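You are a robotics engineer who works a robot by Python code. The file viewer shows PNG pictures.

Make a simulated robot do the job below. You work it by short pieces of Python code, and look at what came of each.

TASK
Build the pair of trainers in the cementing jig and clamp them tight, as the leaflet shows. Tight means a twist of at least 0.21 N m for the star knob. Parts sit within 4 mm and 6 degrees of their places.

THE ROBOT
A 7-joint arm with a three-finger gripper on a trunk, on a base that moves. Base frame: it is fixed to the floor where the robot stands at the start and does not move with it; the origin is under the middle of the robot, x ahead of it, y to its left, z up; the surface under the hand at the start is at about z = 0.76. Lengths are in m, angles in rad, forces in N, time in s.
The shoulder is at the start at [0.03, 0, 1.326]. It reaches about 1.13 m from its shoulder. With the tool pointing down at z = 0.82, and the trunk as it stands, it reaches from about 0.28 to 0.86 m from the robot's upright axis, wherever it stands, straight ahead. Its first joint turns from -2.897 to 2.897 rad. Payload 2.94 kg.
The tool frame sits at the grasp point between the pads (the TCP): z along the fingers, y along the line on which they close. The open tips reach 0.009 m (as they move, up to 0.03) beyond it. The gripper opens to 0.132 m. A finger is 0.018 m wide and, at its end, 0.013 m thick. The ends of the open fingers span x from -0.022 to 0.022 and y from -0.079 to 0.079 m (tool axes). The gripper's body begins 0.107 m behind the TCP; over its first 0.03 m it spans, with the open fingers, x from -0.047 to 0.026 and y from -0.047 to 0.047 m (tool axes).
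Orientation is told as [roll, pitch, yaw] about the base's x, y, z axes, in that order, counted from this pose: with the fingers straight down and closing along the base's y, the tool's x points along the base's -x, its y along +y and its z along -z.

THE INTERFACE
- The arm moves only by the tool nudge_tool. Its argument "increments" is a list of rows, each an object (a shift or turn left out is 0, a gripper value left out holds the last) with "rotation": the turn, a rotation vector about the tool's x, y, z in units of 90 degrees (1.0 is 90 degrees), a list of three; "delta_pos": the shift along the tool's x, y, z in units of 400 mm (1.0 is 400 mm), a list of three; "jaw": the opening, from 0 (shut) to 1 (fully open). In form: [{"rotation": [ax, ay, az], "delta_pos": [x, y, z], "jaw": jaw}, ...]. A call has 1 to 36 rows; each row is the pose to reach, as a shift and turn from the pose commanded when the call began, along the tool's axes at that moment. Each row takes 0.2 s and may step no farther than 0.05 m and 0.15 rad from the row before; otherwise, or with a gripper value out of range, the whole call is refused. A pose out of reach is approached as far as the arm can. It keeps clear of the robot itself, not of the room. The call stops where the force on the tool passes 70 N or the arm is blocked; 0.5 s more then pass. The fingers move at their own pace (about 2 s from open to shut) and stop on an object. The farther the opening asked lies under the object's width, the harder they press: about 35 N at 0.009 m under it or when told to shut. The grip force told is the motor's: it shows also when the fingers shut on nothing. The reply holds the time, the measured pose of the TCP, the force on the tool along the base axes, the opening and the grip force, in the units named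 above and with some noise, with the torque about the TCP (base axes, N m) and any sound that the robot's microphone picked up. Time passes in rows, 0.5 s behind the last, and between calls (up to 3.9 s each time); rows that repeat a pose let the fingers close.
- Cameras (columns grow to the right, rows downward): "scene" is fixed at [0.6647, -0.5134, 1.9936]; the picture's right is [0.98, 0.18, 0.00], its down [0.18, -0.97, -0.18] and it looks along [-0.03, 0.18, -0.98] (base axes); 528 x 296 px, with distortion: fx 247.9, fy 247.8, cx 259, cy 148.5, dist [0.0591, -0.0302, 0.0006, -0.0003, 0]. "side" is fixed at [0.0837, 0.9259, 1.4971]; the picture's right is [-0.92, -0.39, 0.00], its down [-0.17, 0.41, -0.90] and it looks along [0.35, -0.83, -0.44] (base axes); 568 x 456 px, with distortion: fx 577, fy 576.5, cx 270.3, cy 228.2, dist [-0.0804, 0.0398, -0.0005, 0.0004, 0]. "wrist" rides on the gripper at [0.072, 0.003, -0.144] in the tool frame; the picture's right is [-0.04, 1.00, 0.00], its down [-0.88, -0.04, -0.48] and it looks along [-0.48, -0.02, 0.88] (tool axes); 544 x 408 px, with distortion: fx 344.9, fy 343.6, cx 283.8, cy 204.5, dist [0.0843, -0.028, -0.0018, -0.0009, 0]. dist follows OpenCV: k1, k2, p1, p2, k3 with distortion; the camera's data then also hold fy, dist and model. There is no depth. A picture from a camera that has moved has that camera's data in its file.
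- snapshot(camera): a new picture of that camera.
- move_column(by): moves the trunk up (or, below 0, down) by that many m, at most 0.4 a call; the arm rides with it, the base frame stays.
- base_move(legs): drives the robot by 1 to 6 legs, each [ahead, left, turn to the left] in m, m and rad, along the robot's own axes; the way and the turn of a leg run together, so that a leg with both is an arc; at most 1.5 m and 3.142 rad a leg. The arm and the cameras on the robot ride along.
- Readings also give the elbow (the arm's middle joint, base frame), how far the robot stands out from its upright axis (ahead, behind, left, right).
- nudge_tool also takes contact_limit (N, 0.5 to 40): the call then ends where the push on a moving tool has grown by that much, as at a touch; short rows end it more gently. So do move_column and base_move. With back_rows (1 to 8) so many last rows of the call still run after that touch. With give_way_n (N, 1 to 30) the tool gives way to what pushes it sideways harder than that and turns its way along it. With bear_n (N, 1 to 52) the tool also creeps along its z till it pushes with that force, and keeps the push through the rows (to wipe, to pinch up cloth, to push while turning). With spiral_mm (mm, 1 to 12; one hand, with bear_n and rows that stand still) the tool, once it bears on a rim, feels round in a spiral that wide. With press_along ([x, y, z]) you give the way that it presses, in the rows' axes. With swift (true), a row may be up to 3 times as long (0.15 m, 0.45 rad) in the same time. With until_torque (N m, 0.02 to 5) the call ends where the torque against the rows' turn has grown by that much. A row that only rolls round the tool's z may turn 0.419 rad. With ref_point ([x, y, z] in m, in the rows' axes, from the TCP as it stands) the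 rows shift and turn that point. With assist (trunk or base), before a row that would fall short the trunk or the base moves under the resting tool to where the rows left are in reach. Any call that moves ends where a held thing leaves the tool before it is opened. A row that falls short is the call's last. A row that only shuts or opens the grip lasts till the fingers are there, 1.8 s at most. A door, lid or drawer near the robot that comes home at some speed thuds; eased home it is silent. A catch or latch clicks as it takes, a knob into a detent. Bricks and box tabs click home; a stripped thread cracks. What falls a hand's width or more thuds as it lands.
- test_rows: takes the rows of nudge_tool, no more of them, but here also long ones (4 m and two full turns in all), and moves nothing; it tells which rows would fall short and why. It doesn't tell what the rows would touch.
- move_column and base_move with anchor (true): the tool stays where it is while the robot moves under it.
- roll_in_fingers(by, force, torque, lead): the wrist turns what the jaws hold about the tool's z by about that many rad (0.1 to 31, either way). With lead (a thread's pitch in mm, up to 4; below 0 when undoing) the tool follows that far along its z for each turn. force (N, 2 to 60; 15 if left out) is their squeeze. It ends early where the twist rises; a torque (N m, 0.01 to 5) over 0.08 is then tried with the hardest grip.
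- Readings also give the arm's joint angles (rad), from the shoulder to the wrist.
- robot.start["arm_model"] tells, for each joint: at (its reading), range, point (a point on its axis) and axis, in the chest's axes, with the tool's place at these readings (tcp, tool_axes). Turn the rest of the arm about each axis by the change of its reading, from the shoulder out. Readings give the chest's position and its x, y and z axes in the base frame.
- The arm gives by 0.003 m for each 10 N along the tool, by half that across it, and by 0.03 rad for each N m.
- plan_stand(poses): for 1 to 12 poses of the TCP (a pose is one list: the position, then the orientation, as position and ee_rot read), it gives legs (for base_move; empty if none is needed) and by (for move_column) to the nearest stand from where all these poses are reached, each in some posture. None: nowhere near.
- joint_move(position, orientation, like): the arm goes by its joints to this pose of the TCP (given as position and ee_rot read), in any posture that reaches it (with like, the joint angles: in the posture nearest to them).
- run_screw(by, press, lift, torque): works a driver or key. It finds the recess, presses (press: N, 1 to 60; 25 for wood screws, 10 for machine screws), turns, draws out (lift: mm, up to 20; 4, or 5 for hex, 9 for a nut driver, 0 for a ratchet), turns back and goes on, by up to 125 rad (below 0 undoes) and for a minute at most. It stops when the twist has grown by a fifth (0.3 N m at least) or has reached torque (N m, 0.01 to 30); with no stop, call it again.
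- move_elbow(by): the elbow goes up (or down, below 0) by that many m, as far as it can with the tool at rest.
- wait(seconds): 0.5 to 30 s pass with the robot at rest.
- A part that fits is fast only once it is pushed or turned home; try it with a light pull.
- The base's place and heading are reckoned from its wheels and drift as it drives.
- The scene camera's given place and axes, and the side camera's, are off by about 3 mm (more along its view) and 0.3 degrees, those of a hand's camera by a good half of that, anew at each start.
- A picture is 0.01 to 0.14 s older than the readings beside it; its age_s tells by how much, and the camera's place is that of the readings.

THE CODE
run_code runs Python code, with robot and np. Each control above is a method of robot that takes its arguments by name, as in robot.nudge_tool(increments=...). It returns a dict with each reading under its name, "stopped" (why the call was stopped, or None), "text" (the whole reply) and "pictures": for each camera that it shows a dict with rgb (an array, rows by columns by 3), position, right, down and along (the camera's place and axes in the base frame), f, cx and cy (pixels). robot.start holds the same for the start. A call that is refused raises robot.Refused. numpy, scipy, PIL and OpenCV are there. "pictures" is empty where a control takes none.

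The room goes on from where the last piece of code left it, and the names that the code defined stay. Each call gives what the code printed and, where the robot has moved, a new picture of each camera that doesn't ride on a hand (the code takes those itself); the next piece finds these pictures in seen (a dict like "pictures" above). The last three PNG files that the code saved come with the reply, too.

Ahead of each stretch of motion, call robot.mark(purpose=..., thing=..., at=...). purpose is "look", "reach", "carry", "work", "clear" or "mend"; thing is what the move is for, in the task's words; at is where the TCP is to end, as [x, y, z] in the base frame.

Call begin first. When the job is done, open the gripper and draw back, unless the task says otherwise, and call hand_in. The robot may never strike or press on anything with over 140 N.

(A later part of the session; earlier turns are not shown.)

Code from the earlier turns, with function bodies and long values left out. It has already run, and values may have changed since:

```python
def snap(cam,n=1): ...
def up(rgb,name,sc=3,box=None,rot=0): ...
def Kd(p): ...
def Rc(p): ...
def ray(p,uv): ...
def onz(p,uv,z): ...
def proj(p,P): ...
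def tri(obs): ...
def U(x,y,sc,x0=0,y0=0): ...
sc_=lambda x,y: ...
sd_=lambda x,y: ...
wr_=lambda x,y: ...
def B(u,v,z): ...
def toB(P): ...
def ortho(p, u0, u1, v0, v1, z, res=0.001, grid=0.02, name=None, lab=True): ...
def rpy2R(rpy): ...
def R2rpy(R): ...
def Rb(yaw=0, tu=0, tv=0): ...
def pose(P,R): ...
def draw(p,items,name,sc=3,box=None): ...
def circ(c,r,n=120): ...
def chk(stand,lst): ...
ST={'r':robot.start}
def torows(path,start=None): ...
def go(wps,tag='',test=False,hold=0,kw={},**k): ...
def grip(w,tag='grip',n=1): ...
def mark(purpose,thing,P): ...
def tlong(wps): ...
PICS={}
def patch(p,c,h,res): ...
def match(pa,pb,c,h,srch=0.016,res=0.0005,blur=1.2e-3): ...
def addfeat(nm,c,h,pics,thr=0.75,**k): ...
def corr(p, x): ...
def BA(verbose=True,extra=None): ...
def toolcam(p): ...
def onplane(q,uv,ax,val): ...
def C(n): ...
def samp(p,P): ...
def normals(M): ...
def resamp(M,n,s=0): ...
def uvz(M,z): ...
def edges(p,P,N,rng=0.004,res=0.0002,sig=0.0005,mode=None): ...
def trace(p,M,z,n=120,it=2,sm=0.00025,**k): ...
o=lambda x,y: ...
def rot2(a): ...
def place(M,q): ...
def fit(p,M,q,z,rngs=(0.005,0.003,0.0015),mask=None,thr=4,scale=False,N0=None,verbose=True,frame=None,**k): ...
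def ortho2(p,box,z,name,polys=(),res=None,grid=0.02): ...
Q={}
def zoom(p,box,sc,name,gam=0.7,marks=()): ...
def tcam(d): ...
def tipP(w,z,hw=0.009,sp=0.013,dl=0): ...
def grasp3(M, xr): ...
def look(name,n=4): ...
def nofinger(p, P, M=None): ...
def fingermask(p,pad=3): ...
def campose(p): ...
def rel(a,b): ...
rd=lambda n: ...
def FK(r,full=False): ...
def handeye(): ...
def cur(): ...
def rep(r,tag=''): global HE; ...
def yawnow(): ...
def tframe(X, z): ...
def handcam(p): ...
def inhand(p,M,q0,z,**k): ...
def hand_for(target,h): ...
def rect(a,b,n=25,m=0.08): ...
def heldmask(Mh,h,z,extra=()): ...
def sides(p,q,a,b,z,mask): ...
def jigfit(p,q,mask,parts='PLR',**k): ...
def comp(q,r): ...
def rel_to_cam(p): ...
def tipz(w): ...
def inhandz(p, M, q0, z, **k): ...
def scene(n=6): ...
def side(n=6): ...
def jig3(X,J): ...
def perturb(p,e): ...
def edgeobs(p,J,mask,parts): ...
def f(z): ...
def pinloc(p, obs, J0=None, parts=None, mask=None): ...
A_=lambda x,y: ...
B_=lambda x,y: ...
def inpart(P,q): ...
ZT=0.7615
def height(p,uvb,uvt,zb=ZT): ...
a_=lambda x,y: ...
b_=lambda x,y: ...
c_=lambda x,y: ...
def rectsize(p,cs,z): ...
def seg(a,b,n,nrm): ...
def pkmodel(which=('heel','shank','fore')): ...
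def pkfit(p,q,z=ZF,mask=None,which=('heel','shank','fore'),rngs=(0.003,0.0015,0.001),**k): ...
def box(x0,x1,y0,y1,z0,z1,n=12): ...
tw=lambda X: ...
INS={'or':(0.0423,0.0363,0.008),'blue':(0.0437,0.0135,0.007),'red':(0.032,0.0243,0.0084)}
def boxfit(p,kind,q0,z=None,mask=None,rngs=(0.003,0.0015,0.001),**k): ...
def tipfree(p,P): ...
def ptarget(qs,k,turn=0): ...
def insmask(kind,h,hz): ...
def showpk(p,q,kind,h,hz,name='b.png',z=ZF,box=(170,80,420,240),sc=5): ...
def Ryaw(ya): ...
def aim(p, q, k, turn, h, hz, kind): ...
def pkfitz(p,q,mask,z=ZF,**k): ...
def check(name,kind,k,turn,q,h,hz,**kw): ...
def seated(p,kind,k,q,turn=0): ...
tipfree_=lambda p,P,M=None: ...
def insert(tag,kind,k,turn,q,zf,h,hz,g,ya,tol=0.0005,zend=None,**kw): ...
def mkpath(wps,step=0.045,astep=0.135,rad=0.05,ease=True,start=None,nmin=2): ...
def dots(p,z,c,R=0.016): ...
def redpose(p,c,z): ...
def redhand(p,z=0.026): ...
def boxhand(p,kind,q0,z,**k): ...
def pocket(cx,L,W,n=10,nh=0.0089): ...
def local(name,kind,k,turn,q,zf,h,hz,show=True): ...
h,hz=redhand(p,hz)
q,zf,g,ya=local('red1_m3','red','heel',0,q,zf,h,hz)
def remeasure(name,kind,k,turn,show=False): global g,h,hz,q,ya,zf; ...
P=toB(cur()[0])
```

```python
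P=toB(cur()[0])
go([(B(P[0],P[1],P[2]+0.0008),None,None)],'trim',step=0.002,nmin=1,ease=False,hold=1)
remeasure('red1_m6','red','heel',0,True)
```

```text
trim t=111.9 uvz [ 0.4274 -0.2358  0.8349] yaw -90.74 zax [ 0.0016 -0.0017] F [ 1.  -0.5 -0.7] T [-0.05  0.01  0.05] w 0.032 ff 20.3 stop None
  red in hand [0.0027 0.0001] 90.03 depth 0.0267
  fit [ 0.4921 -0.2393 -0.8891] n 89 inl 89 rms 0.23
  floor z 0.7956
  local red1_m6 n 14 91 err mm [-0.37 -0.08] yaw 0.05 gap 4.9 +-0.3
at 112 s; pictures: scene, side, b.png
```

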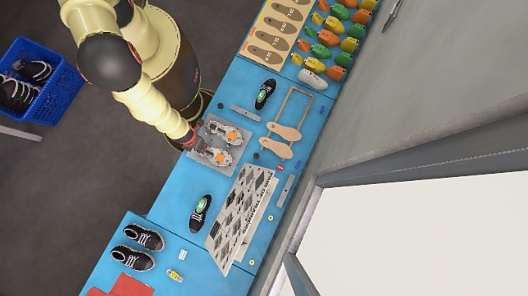

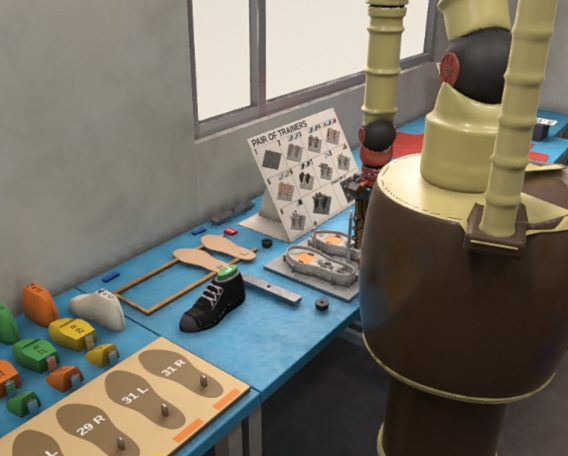

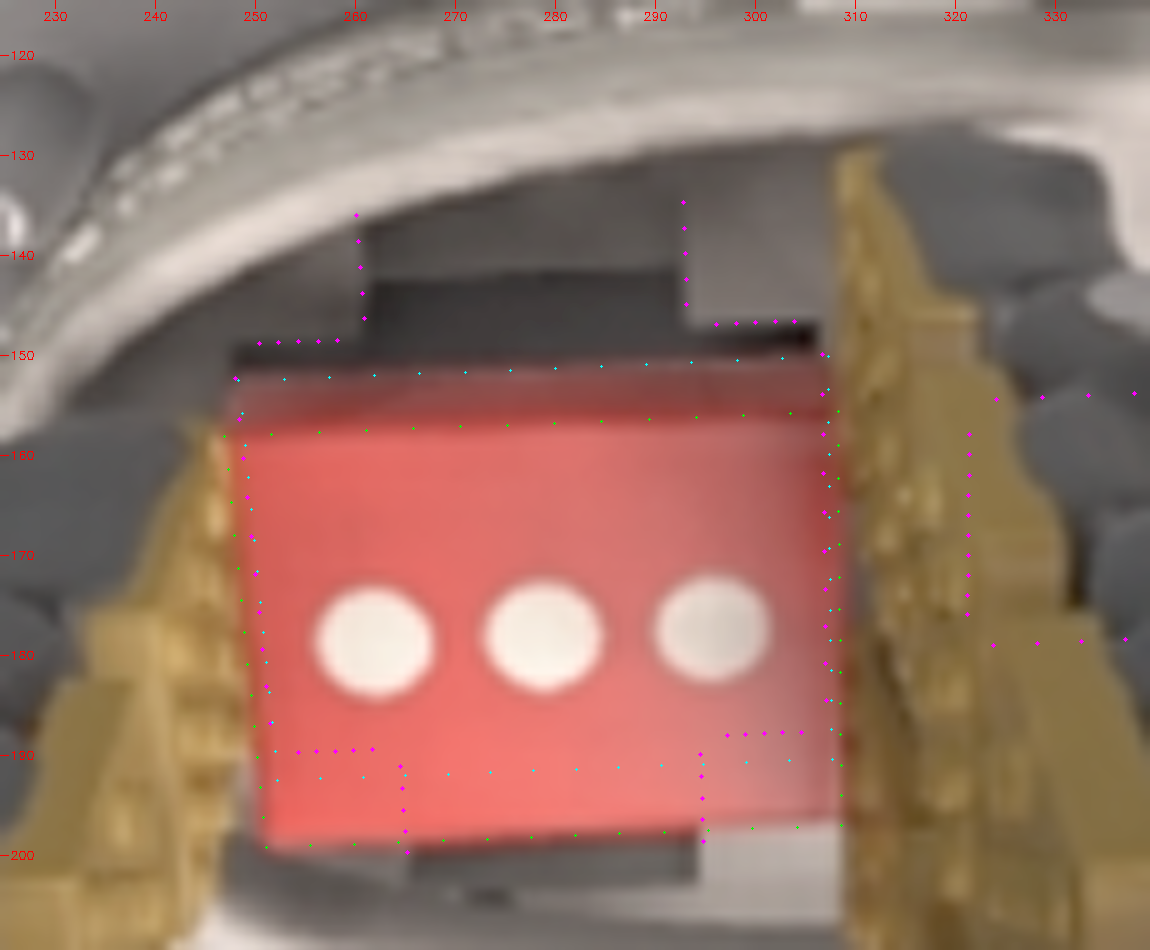

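```python
P,_=cur(); mark('clear','red heel pad',P+[0,0,0.12])
grip(0.037,'open')
p=look('red1_o'); zoom(p,(210,100,360,220),7,'b.png',0.75)
try:
    r_,z_=redpose(C(p),ptarget(q,'heel'),zf); print(r_,ptarget(q,'heel'),'top over floor',z_-zf)
except Exception as e: print(e)
```

```text
open t=113.1 uvz [ 0.4267 -0.236   0.8356] yaw -90.71 zax [ 0.0011 -0.0013] F [-0.2  0.3  0.1] T [-0.01  0.01  0.01] w 0.0373 ff 0.0 stop None
    ['mean force: [0.0, -0.1, -0.21]']
[[ 0.4359 -0.2387]
 [ 0.4269 -0.2385]
 [ 0.4179 -0.2383]
 [ 0.4154 -0.2244]
 [ 0.4142 -0.2532]]
at 113 s; pictures: scene, side, b.png
```

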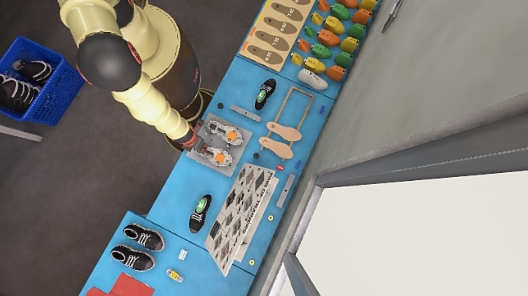

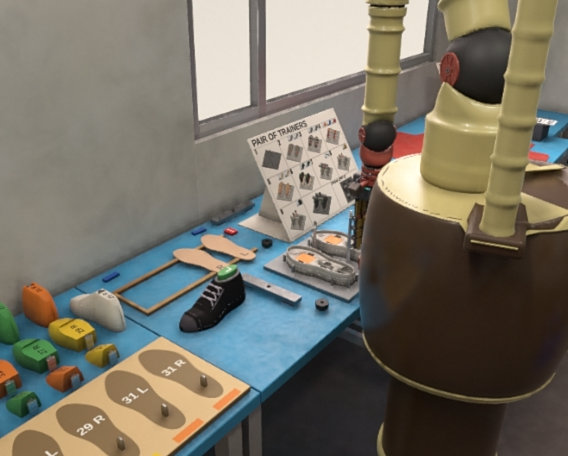

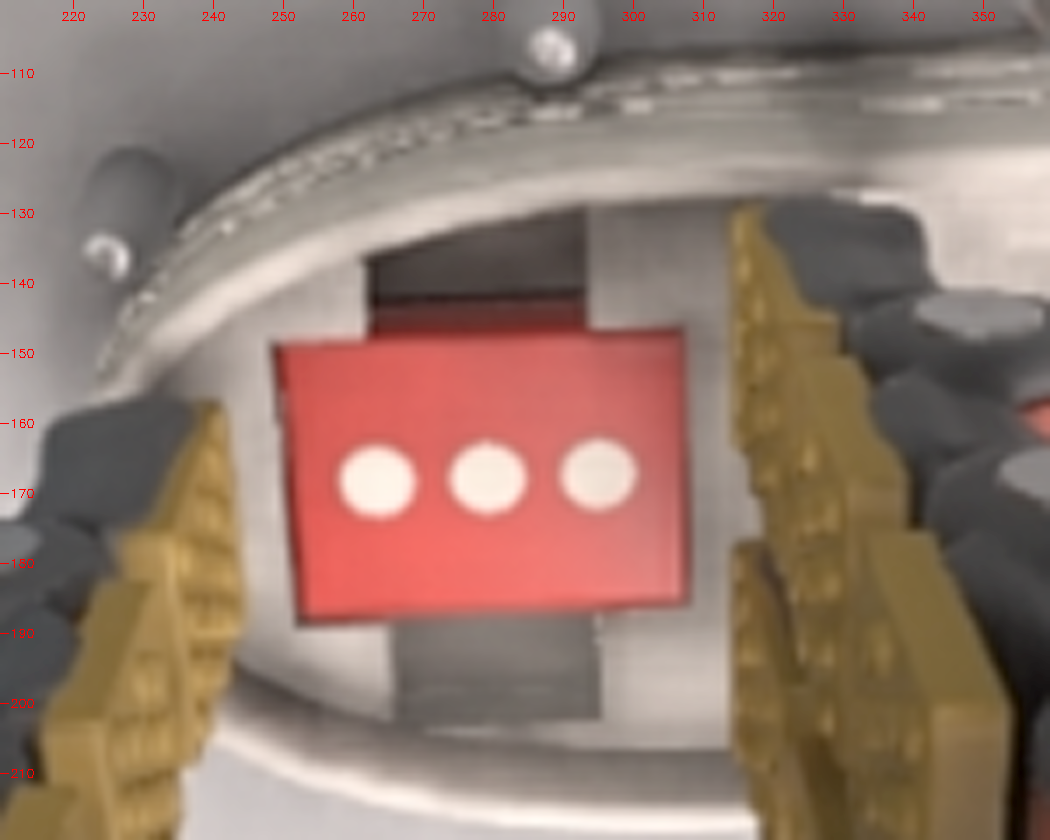

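```python
Q['shoeR']=q.copy()
P,_=cur(); mark('reach','red heel pad',B(0.815,-0.156,0.796))
go([(P+[0,0,0.14],None,None),(B(0.56,-0.14,0.975),Rb(-91),0.042),(B(0.812,-0.125,0.935),Rb(-91),None),(B(0.815,-0.135,0.85),None,None),(B(0.815,-0.155,0.815),None,None)],'pre red2',rad=[0.02,0.05,0.05,0.015])
p=look('red2_p'); up(p['rgb'],'a.png',2)
qo,zo=redpose(C(p),[0.815,-0.1557],ZT+0.0084); print(qo,zo)
```

```text
pre red2 t=117.4 uvz [ 0.8163 -0.156   0.8149] yaw -91.18 zax [ 0.0019 -0.001 ] F [ 0.2 -0.5  0.1] T [-0.01 -0.02  0.02] w 0.0415 ff 0.2 stop None
[  0.8162  -0.1545 178.8772] 0.771761147888975
at 117 s; pictures: scene, side, a.png
```

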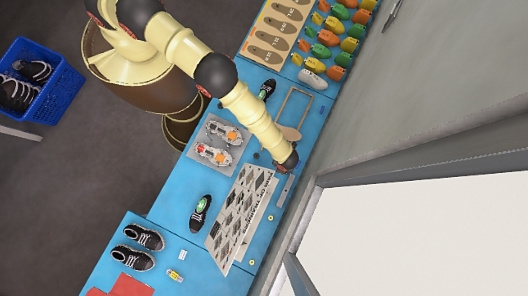

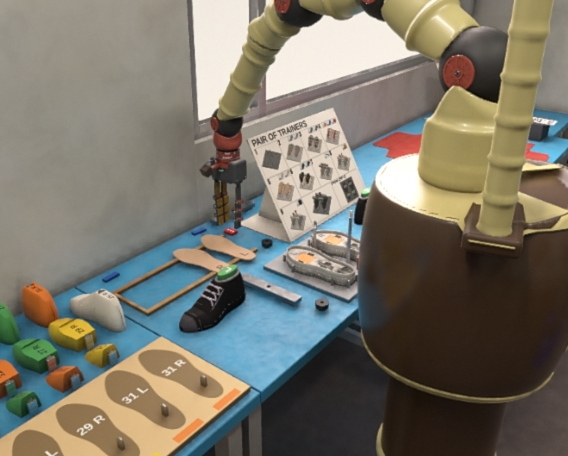

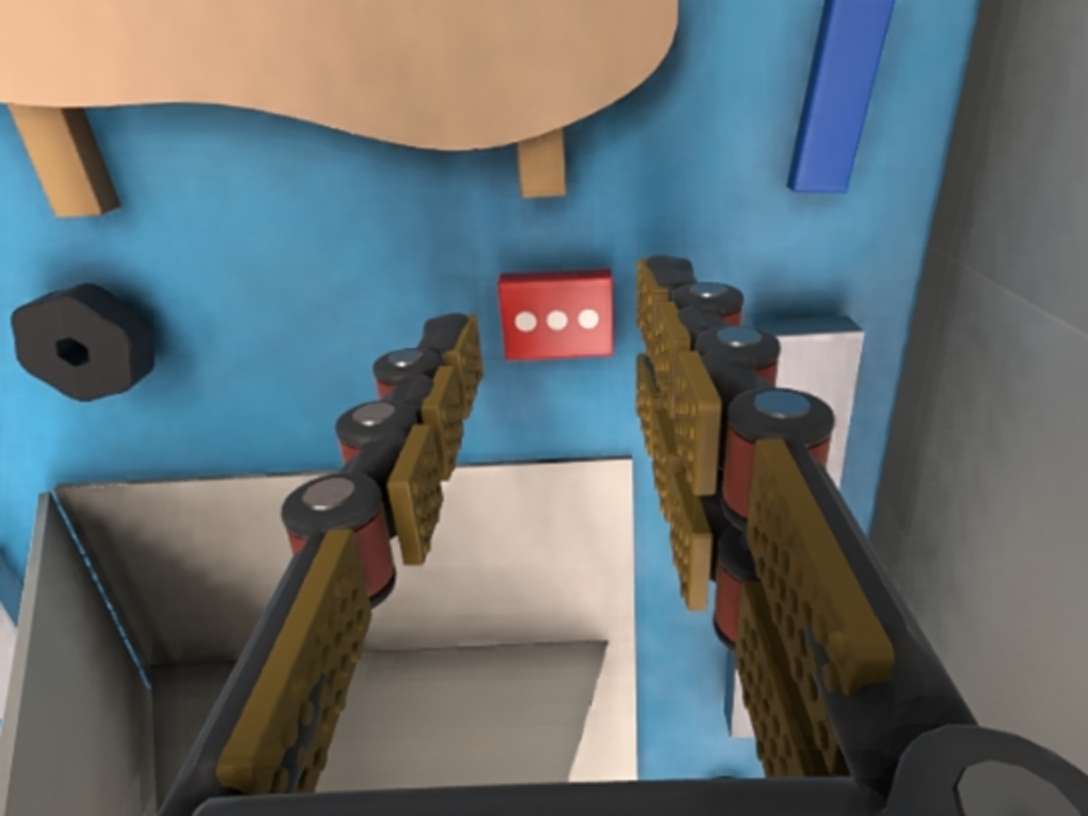

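```python
def vline(obs):
    A=[];b=[]
    for n,uv in obs:
        p=C(n); r=toB(ray(p,uv)[0])[:2]; r/=np.linalg.norm(r); nn=np.array([-r[1],r[0]]); A.append(nn); b.append(nn@toB(p['position'])[:2])
    return np.linalg.lstsq(np.array(A),np.array(b),rcond=None)[0]
print('seam',vline([('red2_p',wr_(1080,335)),('or2_p',wr_(565,740))]),vline([('red2_p',wr_(960,266)),('or2_p',wr_(565,740))]))
ya=qo[2]%180-180-90+0; ya=((qo[2]+90)%180-90)-90
zt=0.5*(zo+0.7702)
go([(B(qo[0],qo[1]-0.0003,0.806),Rb(ya),None),(B(qo[0],qo[1]-0.0003,zt+0.0258),None,None)],'down',step=0.007,rad=0.003,kw=dict(contact_limit=4))
p=look('red2_d'); q2,z2=redpose(C(p),qo,zo); print(q2,z2,'depth',toB(cur()[0])[2]-z2)
```

```text
seam [ 0.9353 -0.1522] [ 0.9355 -0.1522]
down t=118.8 uvz [ 0.8132 -0.1548  0.7967] yaw -91.28 zax [-0.001  -0.0004] F [ 0.2  0.1 -0.2] T [-0.01 -0.01  0.03] w 0.0415 ff 0.1 stop None
[  0.8145  -0.1536 178.6621] 0.7716160635660699 depth 0.025055068253769353
at 119 s; pictures: scene, side
```

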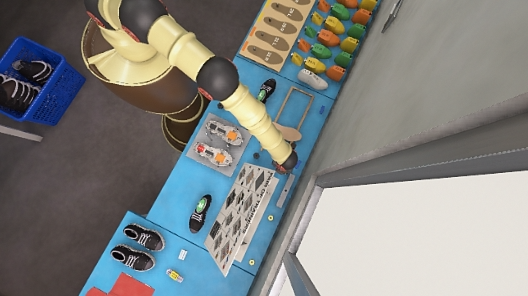

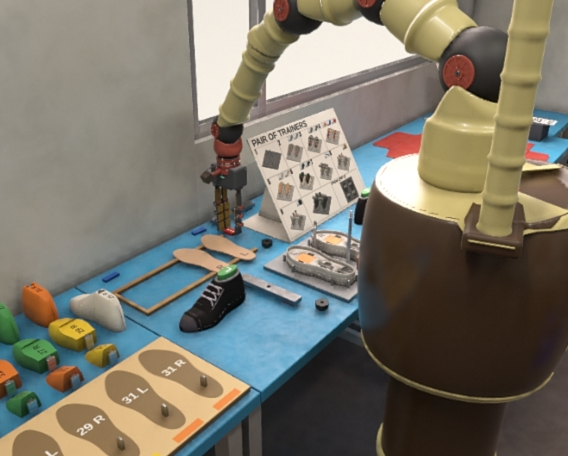

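```python
grip(0.026)
p=look('red2_g'); h,hz=redhand(p)
assert 0.028<ST['r']['grip_width']<0.035
qL=Q['shoeL']+[0.0015,0,0]
g,ya=hand_for(ptarget(qL,'heel',0),h); print(g,ya)
P,_=cur(); mark('carry','red heel pad',B(*g,0.836))
go([(P+B(0,0.006,0.03),None,None),(B(0.79,-0.115,0.875),None,None),(B(g[0],g[1],0.875),Rb(ya),None),(B(g[0],g[1],0.843),Rb(ya),None)],'hover',rad=[0.015,0.03,0.018])
q,zf=qL,0.7957
remeasure('red2_h','red','heel',0,True)
up(PICS['red2_h']['rgb'],'a.png',2)
```

```text
grip t=119.9 uvz [ 0.8133 -0.1551  0.7968] yaw -91.27 zax [-0.0024  0.0003] F [ 0.6 -0.4  0.2] T [-0.03 -0.02  0.01] w 0.0323 ff 20.3 stop None
    ['mean force: [0.02, 0.1, 0.11]']
  red in hand [-0.0002  0.0002] 89.32 depth 0.0276
[ 0.4282 -0.1164] -90.0464806233077
hover t=123.4 uvz [ 0.4307 -0.1178  0.8434] yaw -89.79 zax [-0.0017 -0.0026] F [ 0.3 -0.6  0.3] T [-0.    0.01  0.01] w 0.0323 ff 20.3 stop None
  red in hand [-0.  0.] 89.57 depth 0.0279
  fit [ 0.4953 -0.1159 -0.5821] n 110 inl 110 rms 0.26
  floor z 0.7948
  local red2_h n 21 110 err mm [-0.52  2.58] yaw -0.43 gap 12.3 +-0.3
at 123 s; pictures: scene, side, b.png, a.png
```

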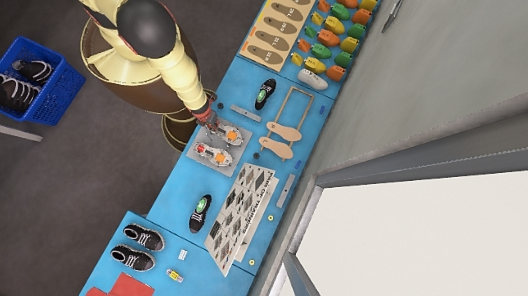

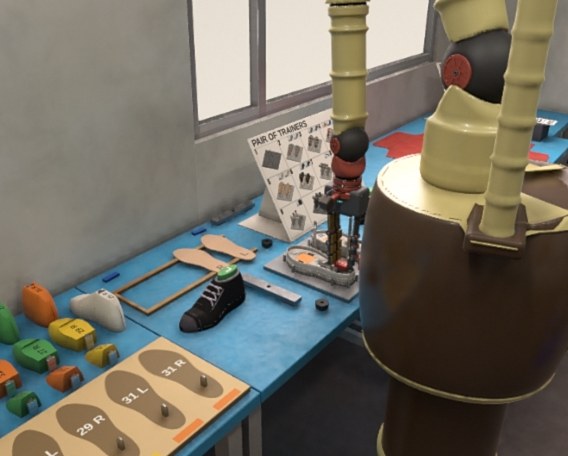

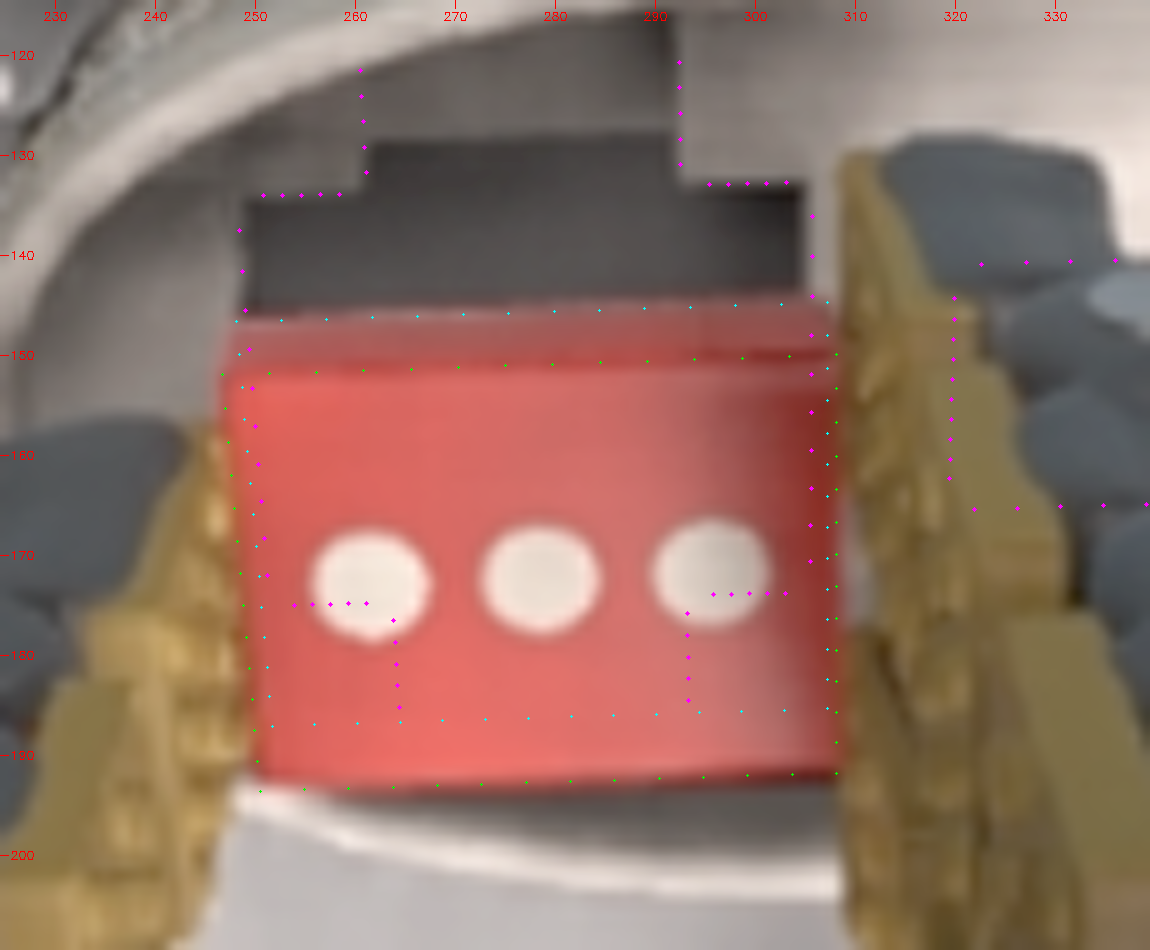

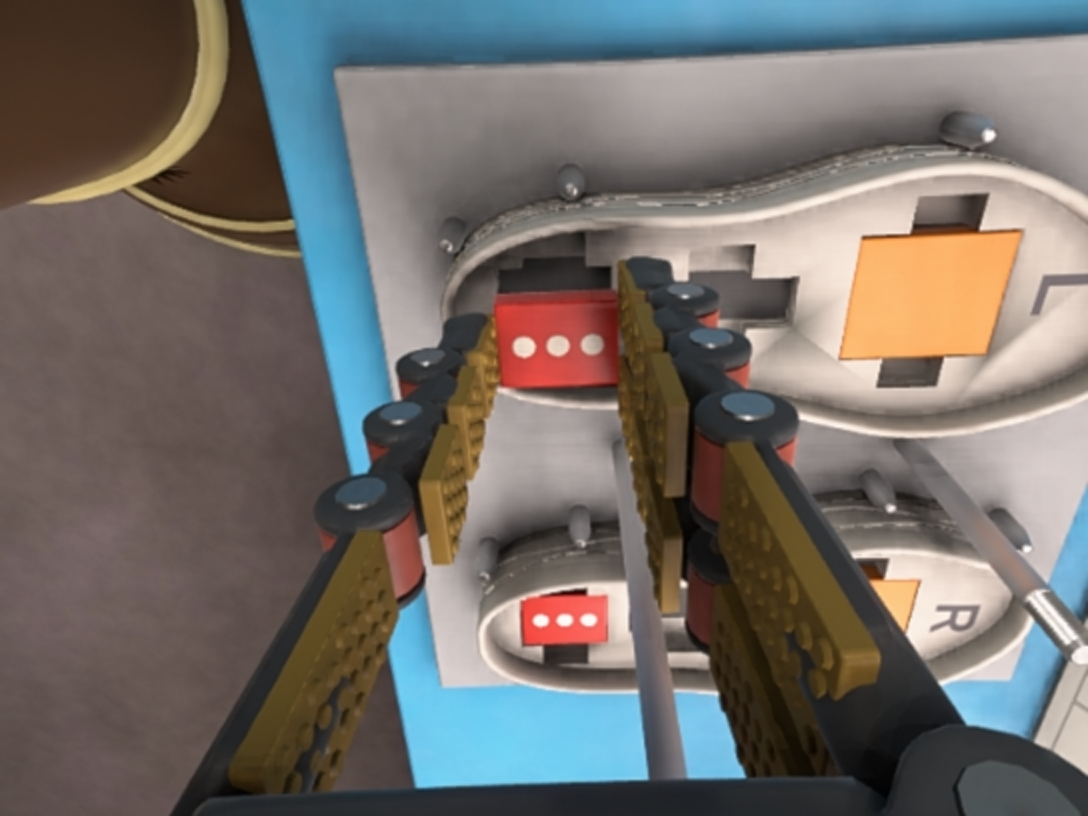

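```python
def circfit(p,c,r,z,frame,mode,rng=0.001,n=32,mask=None,it=3,thr=2,sig=0.0003):
    a=np.linspace(0,2*np.pi,n,endpoint=False); N=np.c_[np.cos(a),np.sin(a)]; c=np.array(c,float)
    for i in range(it):
        X=c+r*N; P=frame(X,z); d,b=edges(p,P,frame(X+N,z)-P,rng=rng,sig=sig,mode=mode,res=0.0001); ok=b>thr
        if mask is not None: ok&=mask(p,P)
        A=np.c_[N,np.ones(n)]; w=ok*1.0
        for j in range(5):
            x=np.linalg.lstsq(A*w[:,None],d*w,rcond=None)[0]; e=d-A@x; w=ok/(1+(e/0.0003)**2)**0.75
        c=c+x[:2]; r+=x[2]
    return c,r,int(ok.sum())
def redhand(p,z=0.026):
    hc=handcam(p); z=0.026; 
    g_=np.arange(-0.006,0.00601,0.0003); best=None
    X=np.stack(np.meshgrid(g_,np.arange(-0.003,0.0031,0.0003),indexing='ij'),-1)
    sc=sum(samp(hc,tframe(X+[dx,dy+k*0.009],z))[...,1] for k in(-1,0,1) for dx,dy in[(0,0),(.002,0),(-.002,0),(0,.002),(0,-.002)])
    c=X.reshape(-1,2)[sc.argmax()]
    d=np.array([circfit(hc,c+[0,k*0.009],0.003,z,tframe,(0,-1,-1),rng=0.0013)[0] for k in(-1,0,1)])
    m=d.mean(0); v=d[2]-d[0]; f=0.018/np.linalg.norm(v)
    o=np.array([-hc['position'][0],hc['position'][1]]); z=hc['position'][2]+(z-hc['position'][2])*f; c=o+(m-o)*f
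    a=np.degrees(np.arctan2(v[1],v[0])); print('  red in hand',c,'%.2f depth %.4f'%(a,z)); return np.r_[c,a],z
for n in ('red1_g','red1_h','red1_m6','red2_g','red2_h'): redhand(PICS[n])
h,hz=redhand(PICS['red2_h']); q,zf,g,ya=local('red2_h','red','heel',0,q,zf,h,hz)
```

```text
red in hand [0.0023 0.0001] 90.06 depth 0.0257
  red in hand [0.0019 0.0002] 90.02 depth 0.0248
  red in hand [0.0019 0.0002] 90.00 depth 0.0248
  red in hand [-0.0014  0.0002] 89.84 depth 0.0247
  red in hand [-0.0014  0.0002] 89.95 depth 0.0247
  red in hand [-0.0014  0.0002] 89.95 depth 0.0247
  local red2_h n 20 109 err mm [-0.77  1.24] yaw -0.82 gap 15.3 +-0.3
at 123 s; pictures: b.png
```

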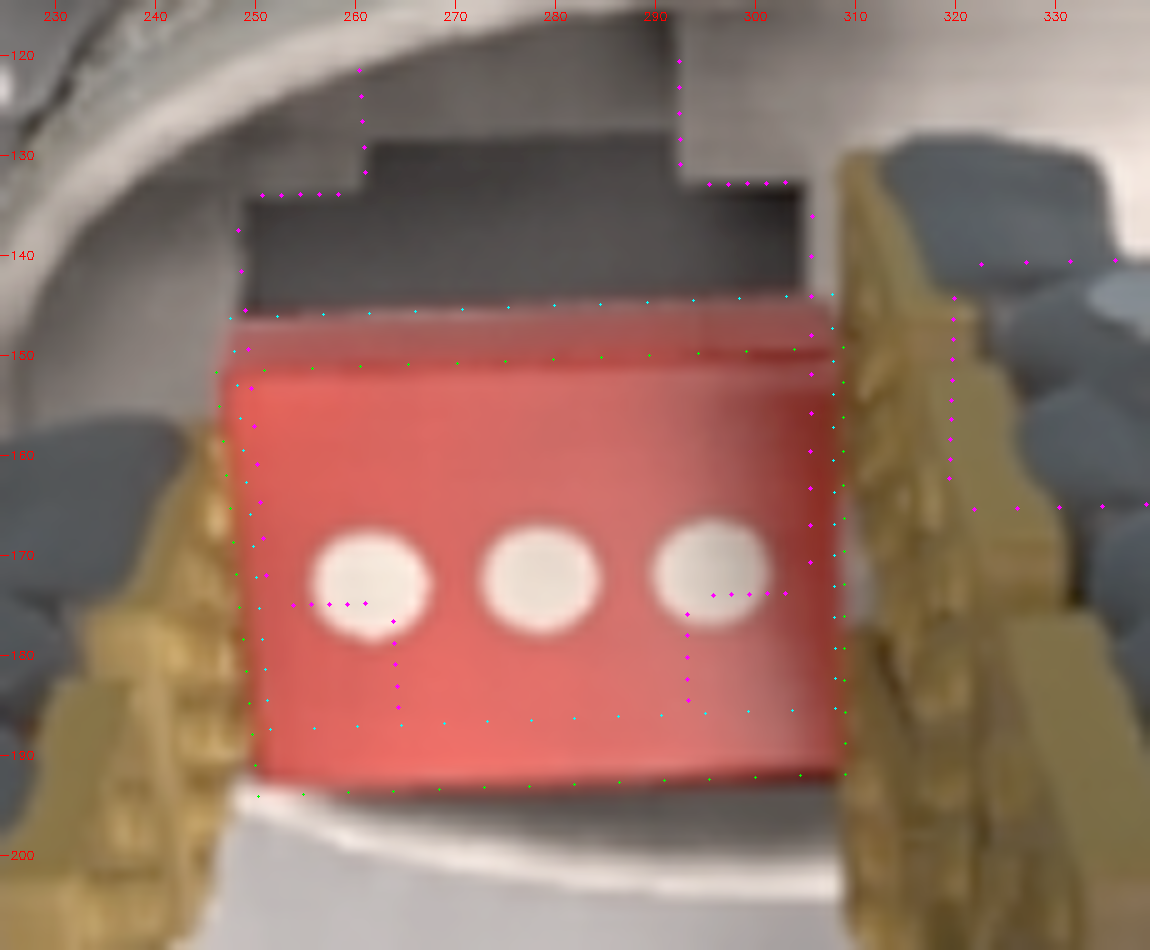

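```python
_redhand=redhand
def redhand(p,z=None):
    h_,z_=_redhand(p); h_[0]+=0.0006*0.43; return h_,z_+0.0006
h,hz=redhand(PICS['red2_h']); q,zf,g,ya=local('red2_h','red','heel',0,q,zf,h,hz,False)
go([(B(g[0],g[1],zf+0.043),Ryaw(ya),None),(B(g[0],g[1],zf+0.039),None,None)],'low',step=0.003,rad=0.001,ease=False,hold=1,kw=dict(contact_limit=2.5))
remeasure('red2_m','red','heel',0,True)
```

```text
red in hand [-0.0014  0.0002] 89.95 depth 0.0247
  local red2_h n 20 109 err mm [-0.76  1.5 ] yaw -0.82 gap 14.7 +-0.3
low t=124.6 uvz [ 0.4287 -0.1158  0.8335] yaw -90.77 zax [0.003  0.0009] F [-0.5 -0.3 -1.1] T [ 0.    0.   -0.01] w 0.0323 ff 19.7 stop None
  red in hand [-0.0013  0.0002] 89.97 depth 0.0249
  fit [ 0.4941 -0.1153 -0.4481] n 95 inl 95 rms 0.28
  floor z 0.7953
  local red2_m n 10 95 err mm [-0.1   0.17] yaw 0.15 gap 4.2 +-0.3
at 125 s; pictures: scene, side, b.png
```

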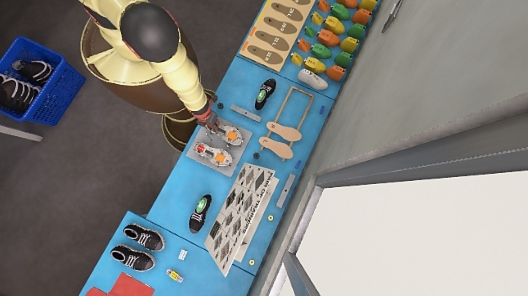

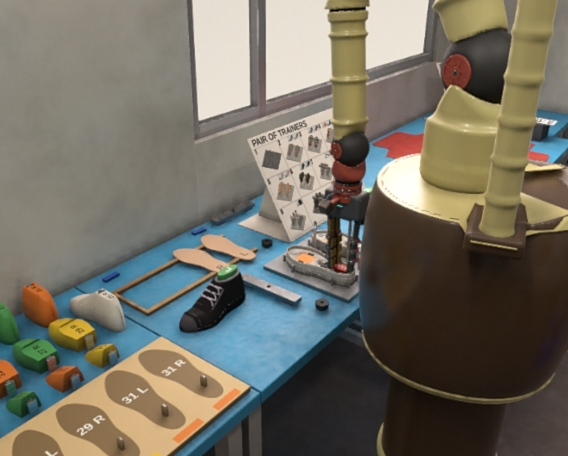

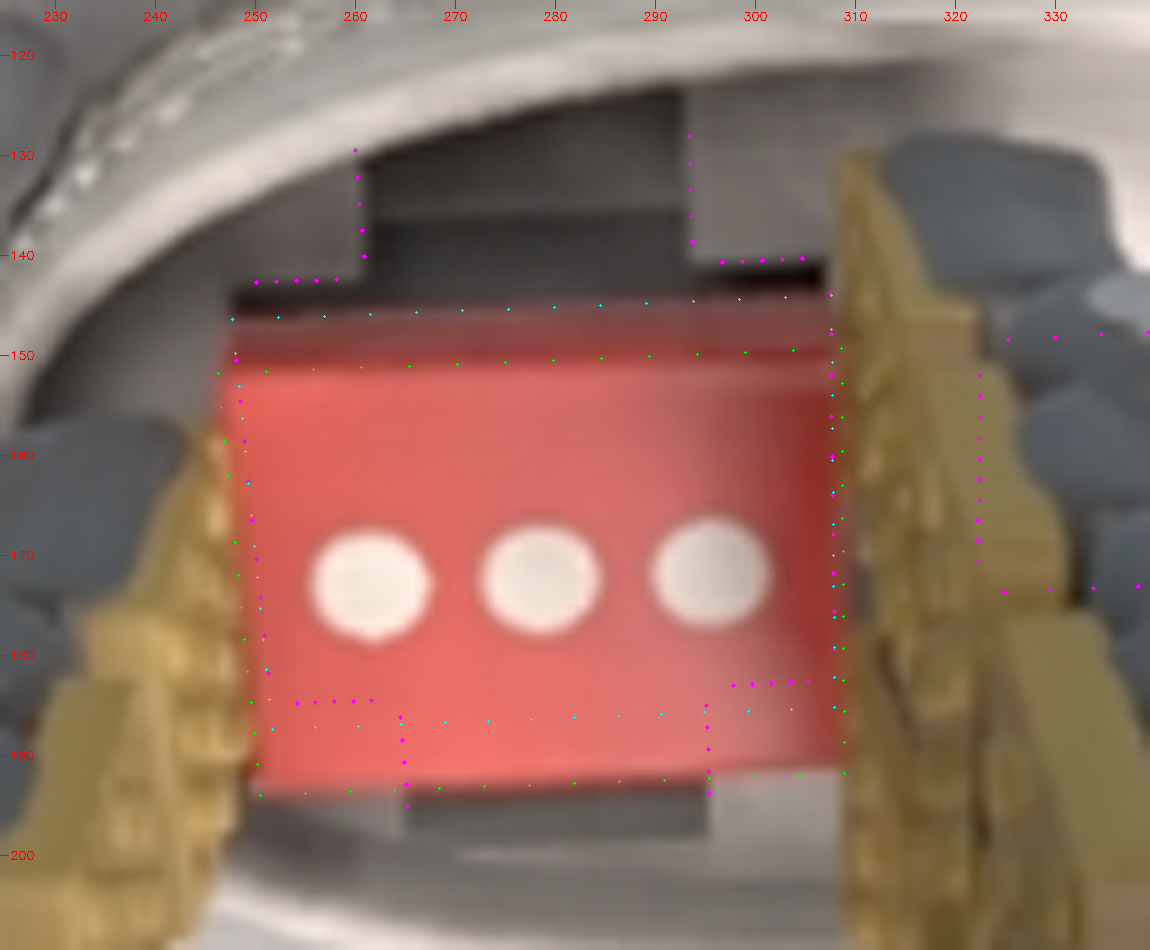

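```python
P,_=cur(); mark('clear','red heel pad',P+[0,0,0.06])
grip(0.037,'open')
p=look('red2_o'); zoom(p,(210,100,360,220),5,'b.png',0.75)
Q['shoeL']=q.copy()
mark('reach','blue shank',B(0.884,-0.104,0.792))
go([(P+[0,0,0.06],None,None),(B(0.60,-0.10,0.895),Rb(-93),0.032),(B(0.87,-0.10,0.875),Rb(-96,0,-2),0.03),(B(0.879,-0.104,0.815),Rb(-96,0,-2),None)],'pre blue2',rad=[0.025,0.04,0.04])
p=look('blue2_p'); up(p['rgb'],'a.png',2)
ortho2(C(p),(0.83,0.93,-0.15,-0.05),ZT+0.007,'c.png',grid=0.01,res=0.00015);
```

```text
open t=125.6 uvz [ 0.4292 -0.116   0.8341] yaw -90.85 zax [-0.0003  0.0014] F [-0.1 -0.5  1.1] T [-0.01  0.02  0.02] w 0.0372 ff 0.1 stop None
    ['mean force: [0.08, -0.36, 0.69]']
pre blue2 t=129.3 uvz [ 0.8799 -0.1016  0.8124] yaw -95.49 zax [ 0.0306 -0.002 ] F [-0.3 -0.6 -1.1] T [-0.03 -0.02  0.04] w 0.0305 ff 0.0 stop None
at 129 s; pictures: scene, side, b.png, a.png, c.png
```

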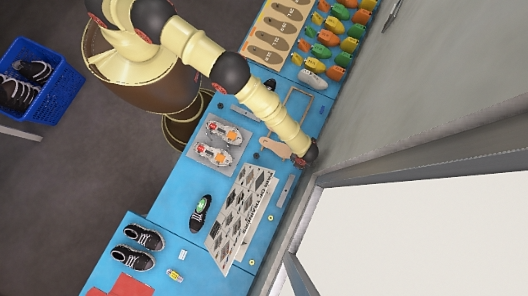

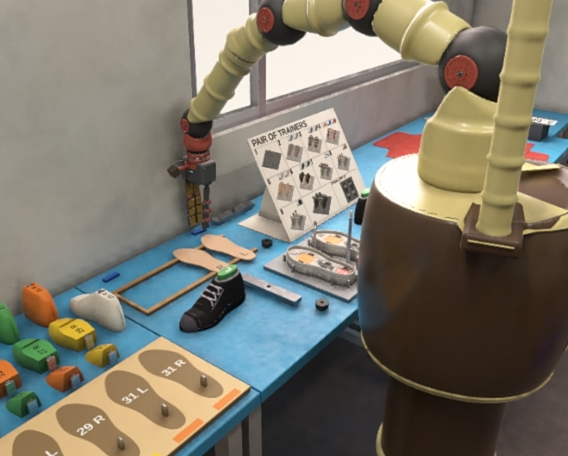

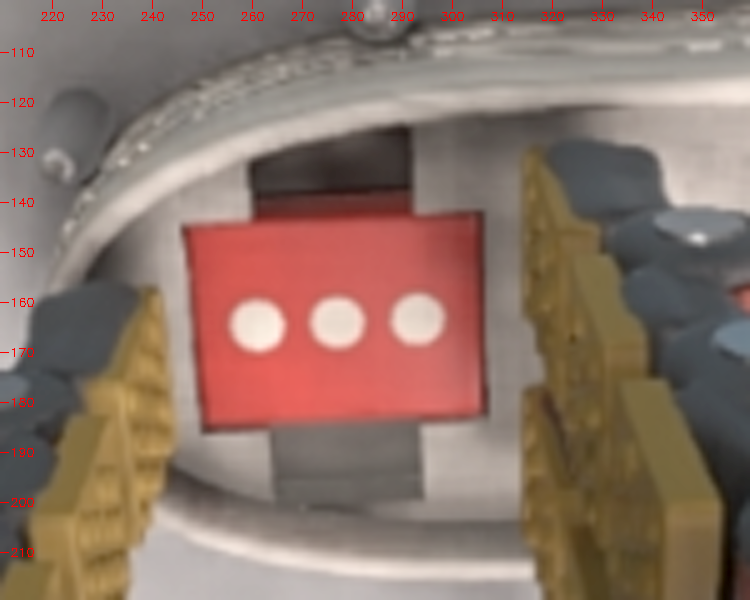

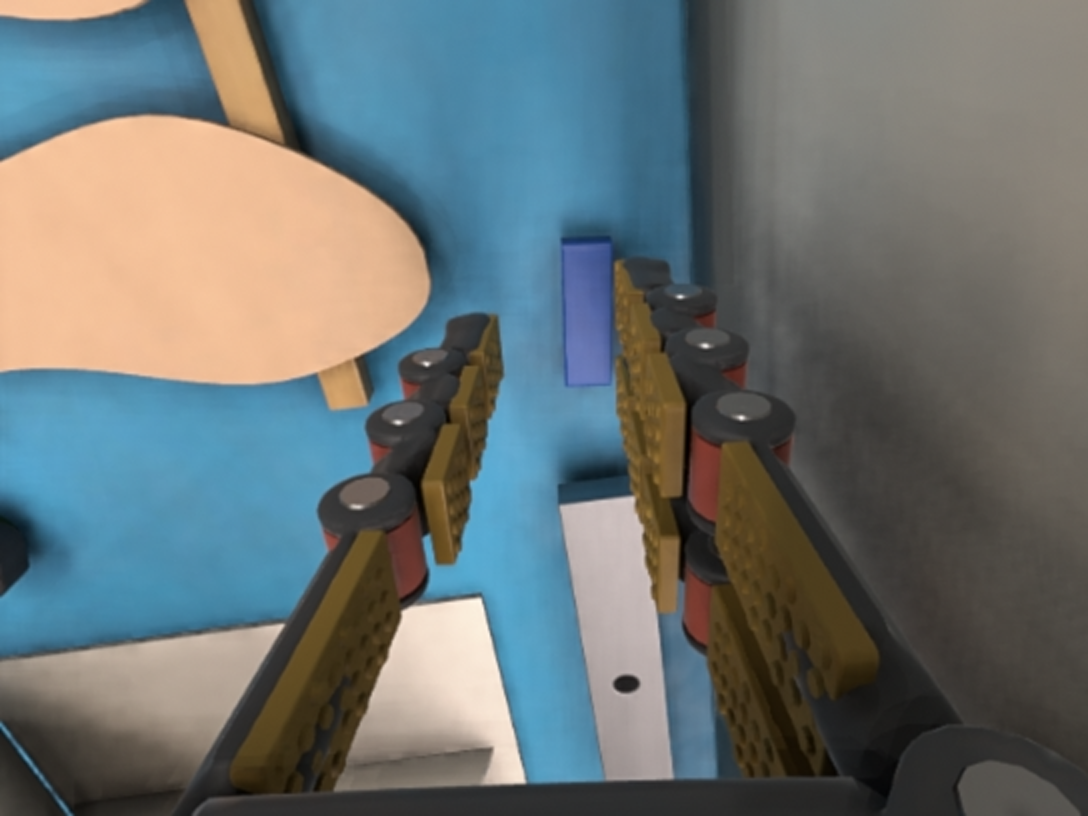

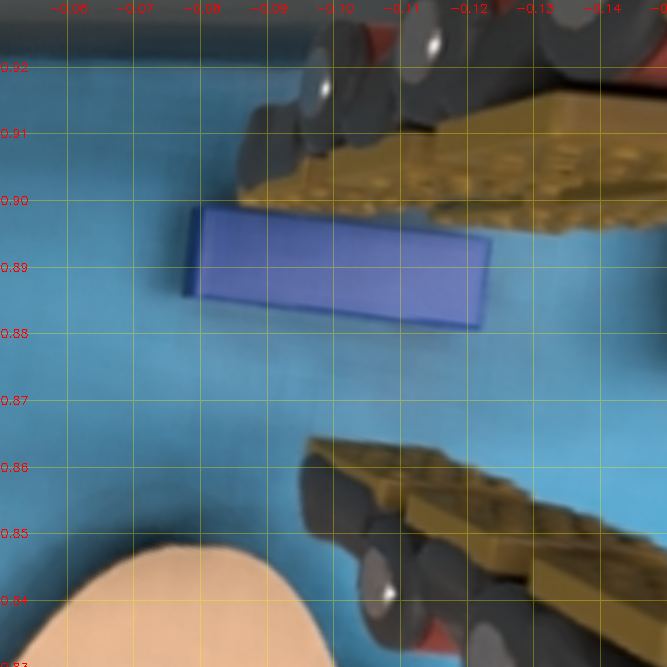

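```python
pc=C('blue2_p')
qo=boxfit(pc,'blue',[0.8899,-0.1013,83.6],scale='s',rngs=(0.001,0.001),mask=tipfree_,mode=(0,1,0))
qo=boxfit(pc,'blue',qo[:3],rngs=(0.001,0.001),mask=tipfree_,mode=(0,1,0))
ya=qo[2]-180; g=qo[:2]-rot2(ya)@[0,0.0054]; g[0]-=0.0008
go([(B(g[0],g[1],0.803),Rb(ya,0,-1.8),None),(B(g[0],g[1],0.7918),None,None)],'down',step=0.006,rad=0.003,kw=dict(contact_limit=3))
p=look('blue2_d'); zoom(p,(220,110,340,220),7,'b.png',0.8)
boxfit(C(p),'blue',qo[:3],scale='s',rngs=(0.002,0.001),mask=tipfree_,mode=(0,1,0))
```

```text
fit [ 0.8903 -0.0992 83.1019  0.1083] n 54 inl 54 rms 0.18
  fit [ 0.8895 -0.0995 83.0726] n 28 inl 28 rms 0.06
down t=130.9 uvz [ 0.8834 -0.0994  0.7942] yaw -97.03 zax [0.0385 0.0028] F [ 0.2 -0.6  1.1] T [-0.01  0.01  0.  ] w 0.0305 ff 0.1 stop None
  fit [ 0.8906 -0.1027 83.5187  0.1046] n 34 inl 34 rms 0.08
at 131 s; pictures: scene, side, b.png
```

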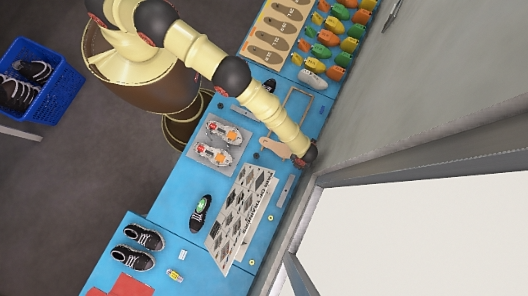

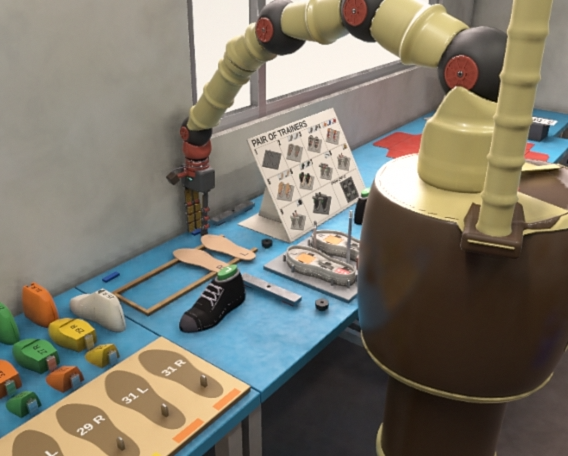

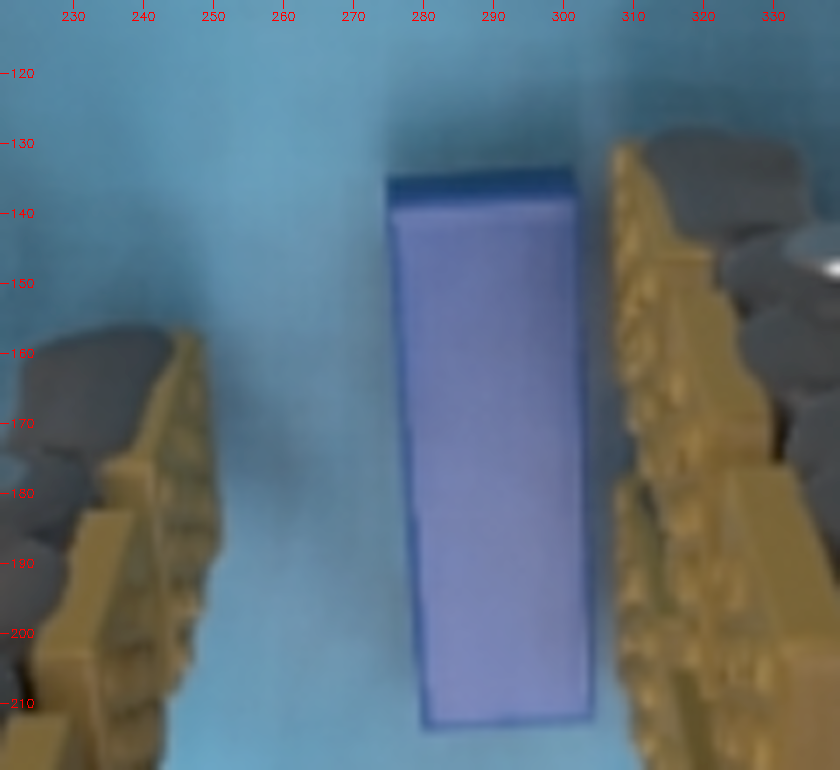

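```python
def cornerfit(p,cs,kind='blue',z=0.024):
    hc=handcam(p); X=np.array([onplane(hc,c,2,z) for c in cs]); X=np.c_[-X[:,0],X[:,1]]
    L=np.linalg.norm((X[2]+X[3]-X[0]-X[1])/2); W=np.linalg.norm((X[1]+X[2]-X[0]-X[3])/2); f=INS[kind][0]/L
    o=np.array([-hc['position'][0],hc['position'][1]]); c=o+(X.mean(0)-o)*f; zz=hc['position'][2]+(z-hc['position'][2])*f; v=X[2]+X[3]-X[0]-X[1]
    print('  L %.4f W %.4f at z=%.4f ->'%(L,W,z),c,'yaw %.2f depth %.4f'%(np.degrees(np.arctan2(v[1],v[0])),zz)); return np.r_[c,np.degrees(np.arctan2(v[1],v[0]))],zz
cornerfit(PICS['blue2_d'],[(275.2,139.6),(301.7,138.4),(304.3,212.6),(280,213.8)])
print(ST['r']['position'],toB(ST['r']['position']))
pc=C('blue2_d'); print('height',height(pc,(288,134.2),(288.5,139.0)))
rectsize(pc,[(275.2,139.6),(301.7,138.4),(304.3,212.6),(280,213.8)],ZT+0.007)
zoom(PICS['blue2_p'],(260,105,330,205),8,'b.png',0.8);
```

```text
L 0.0429 W 0.0134 at z=0.0240 -> [0.0032 0.0064] yaw 0.74 depth 0.0270
[0.8247, -0.3235, 0.7944] [ 0.8803 -0.099   0.7944]
height 0.008250917576303918
[ 0.8904 -0.1028] [0.0134 0.0433 0.0138 0.0433] [ -7.5024 -96.06   172.5199  83.4558]
at 131 s; pictures: b.png
```

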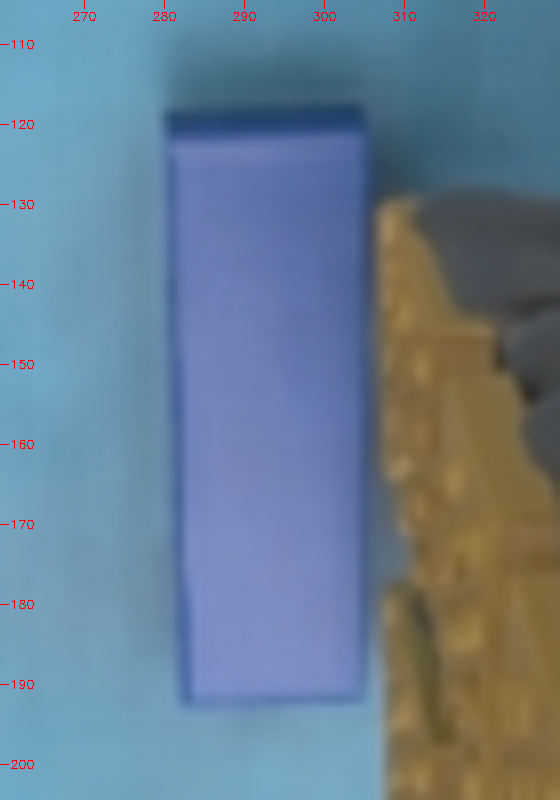

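```python
P,R=cur()
go([(P+B(0,-0.0015,-0.0028),None,None)],'down',step=0.0015,ease=False,kw=dict(contact_limit=3))
p=look('blue2_d2'); zoom(p,(220,110,340,220),7,'a.png',0.8)
grip(0.0075)
p=look('blue2_g'); zoom(p,(220,110,340,220),7,'b.png',0.8);
```

```text
down t=131.8 uvz [ 0.8832 -0.1024  0.7915] yaw -96.99 zax [0.0375 0.0015] F [-0.   0.9  0.8] T [ 0.01 -0.02  0.  ] w 0.0305 ff 0.1 stop None
grip t=132.8 uvz [ 0.8833 -0.1025  0.7913] yaw -97.00 zax [0.0362 0.0021] F [ 0.5  0.1 -0.1] T [-0.01 -0.01 -0.01] w 0.0142 ff 23.2 stop None
    ['mean force: [-0.06, 0.02, -0.1]']
at 133 s; pictures: scene, side, a.png, b.png
```

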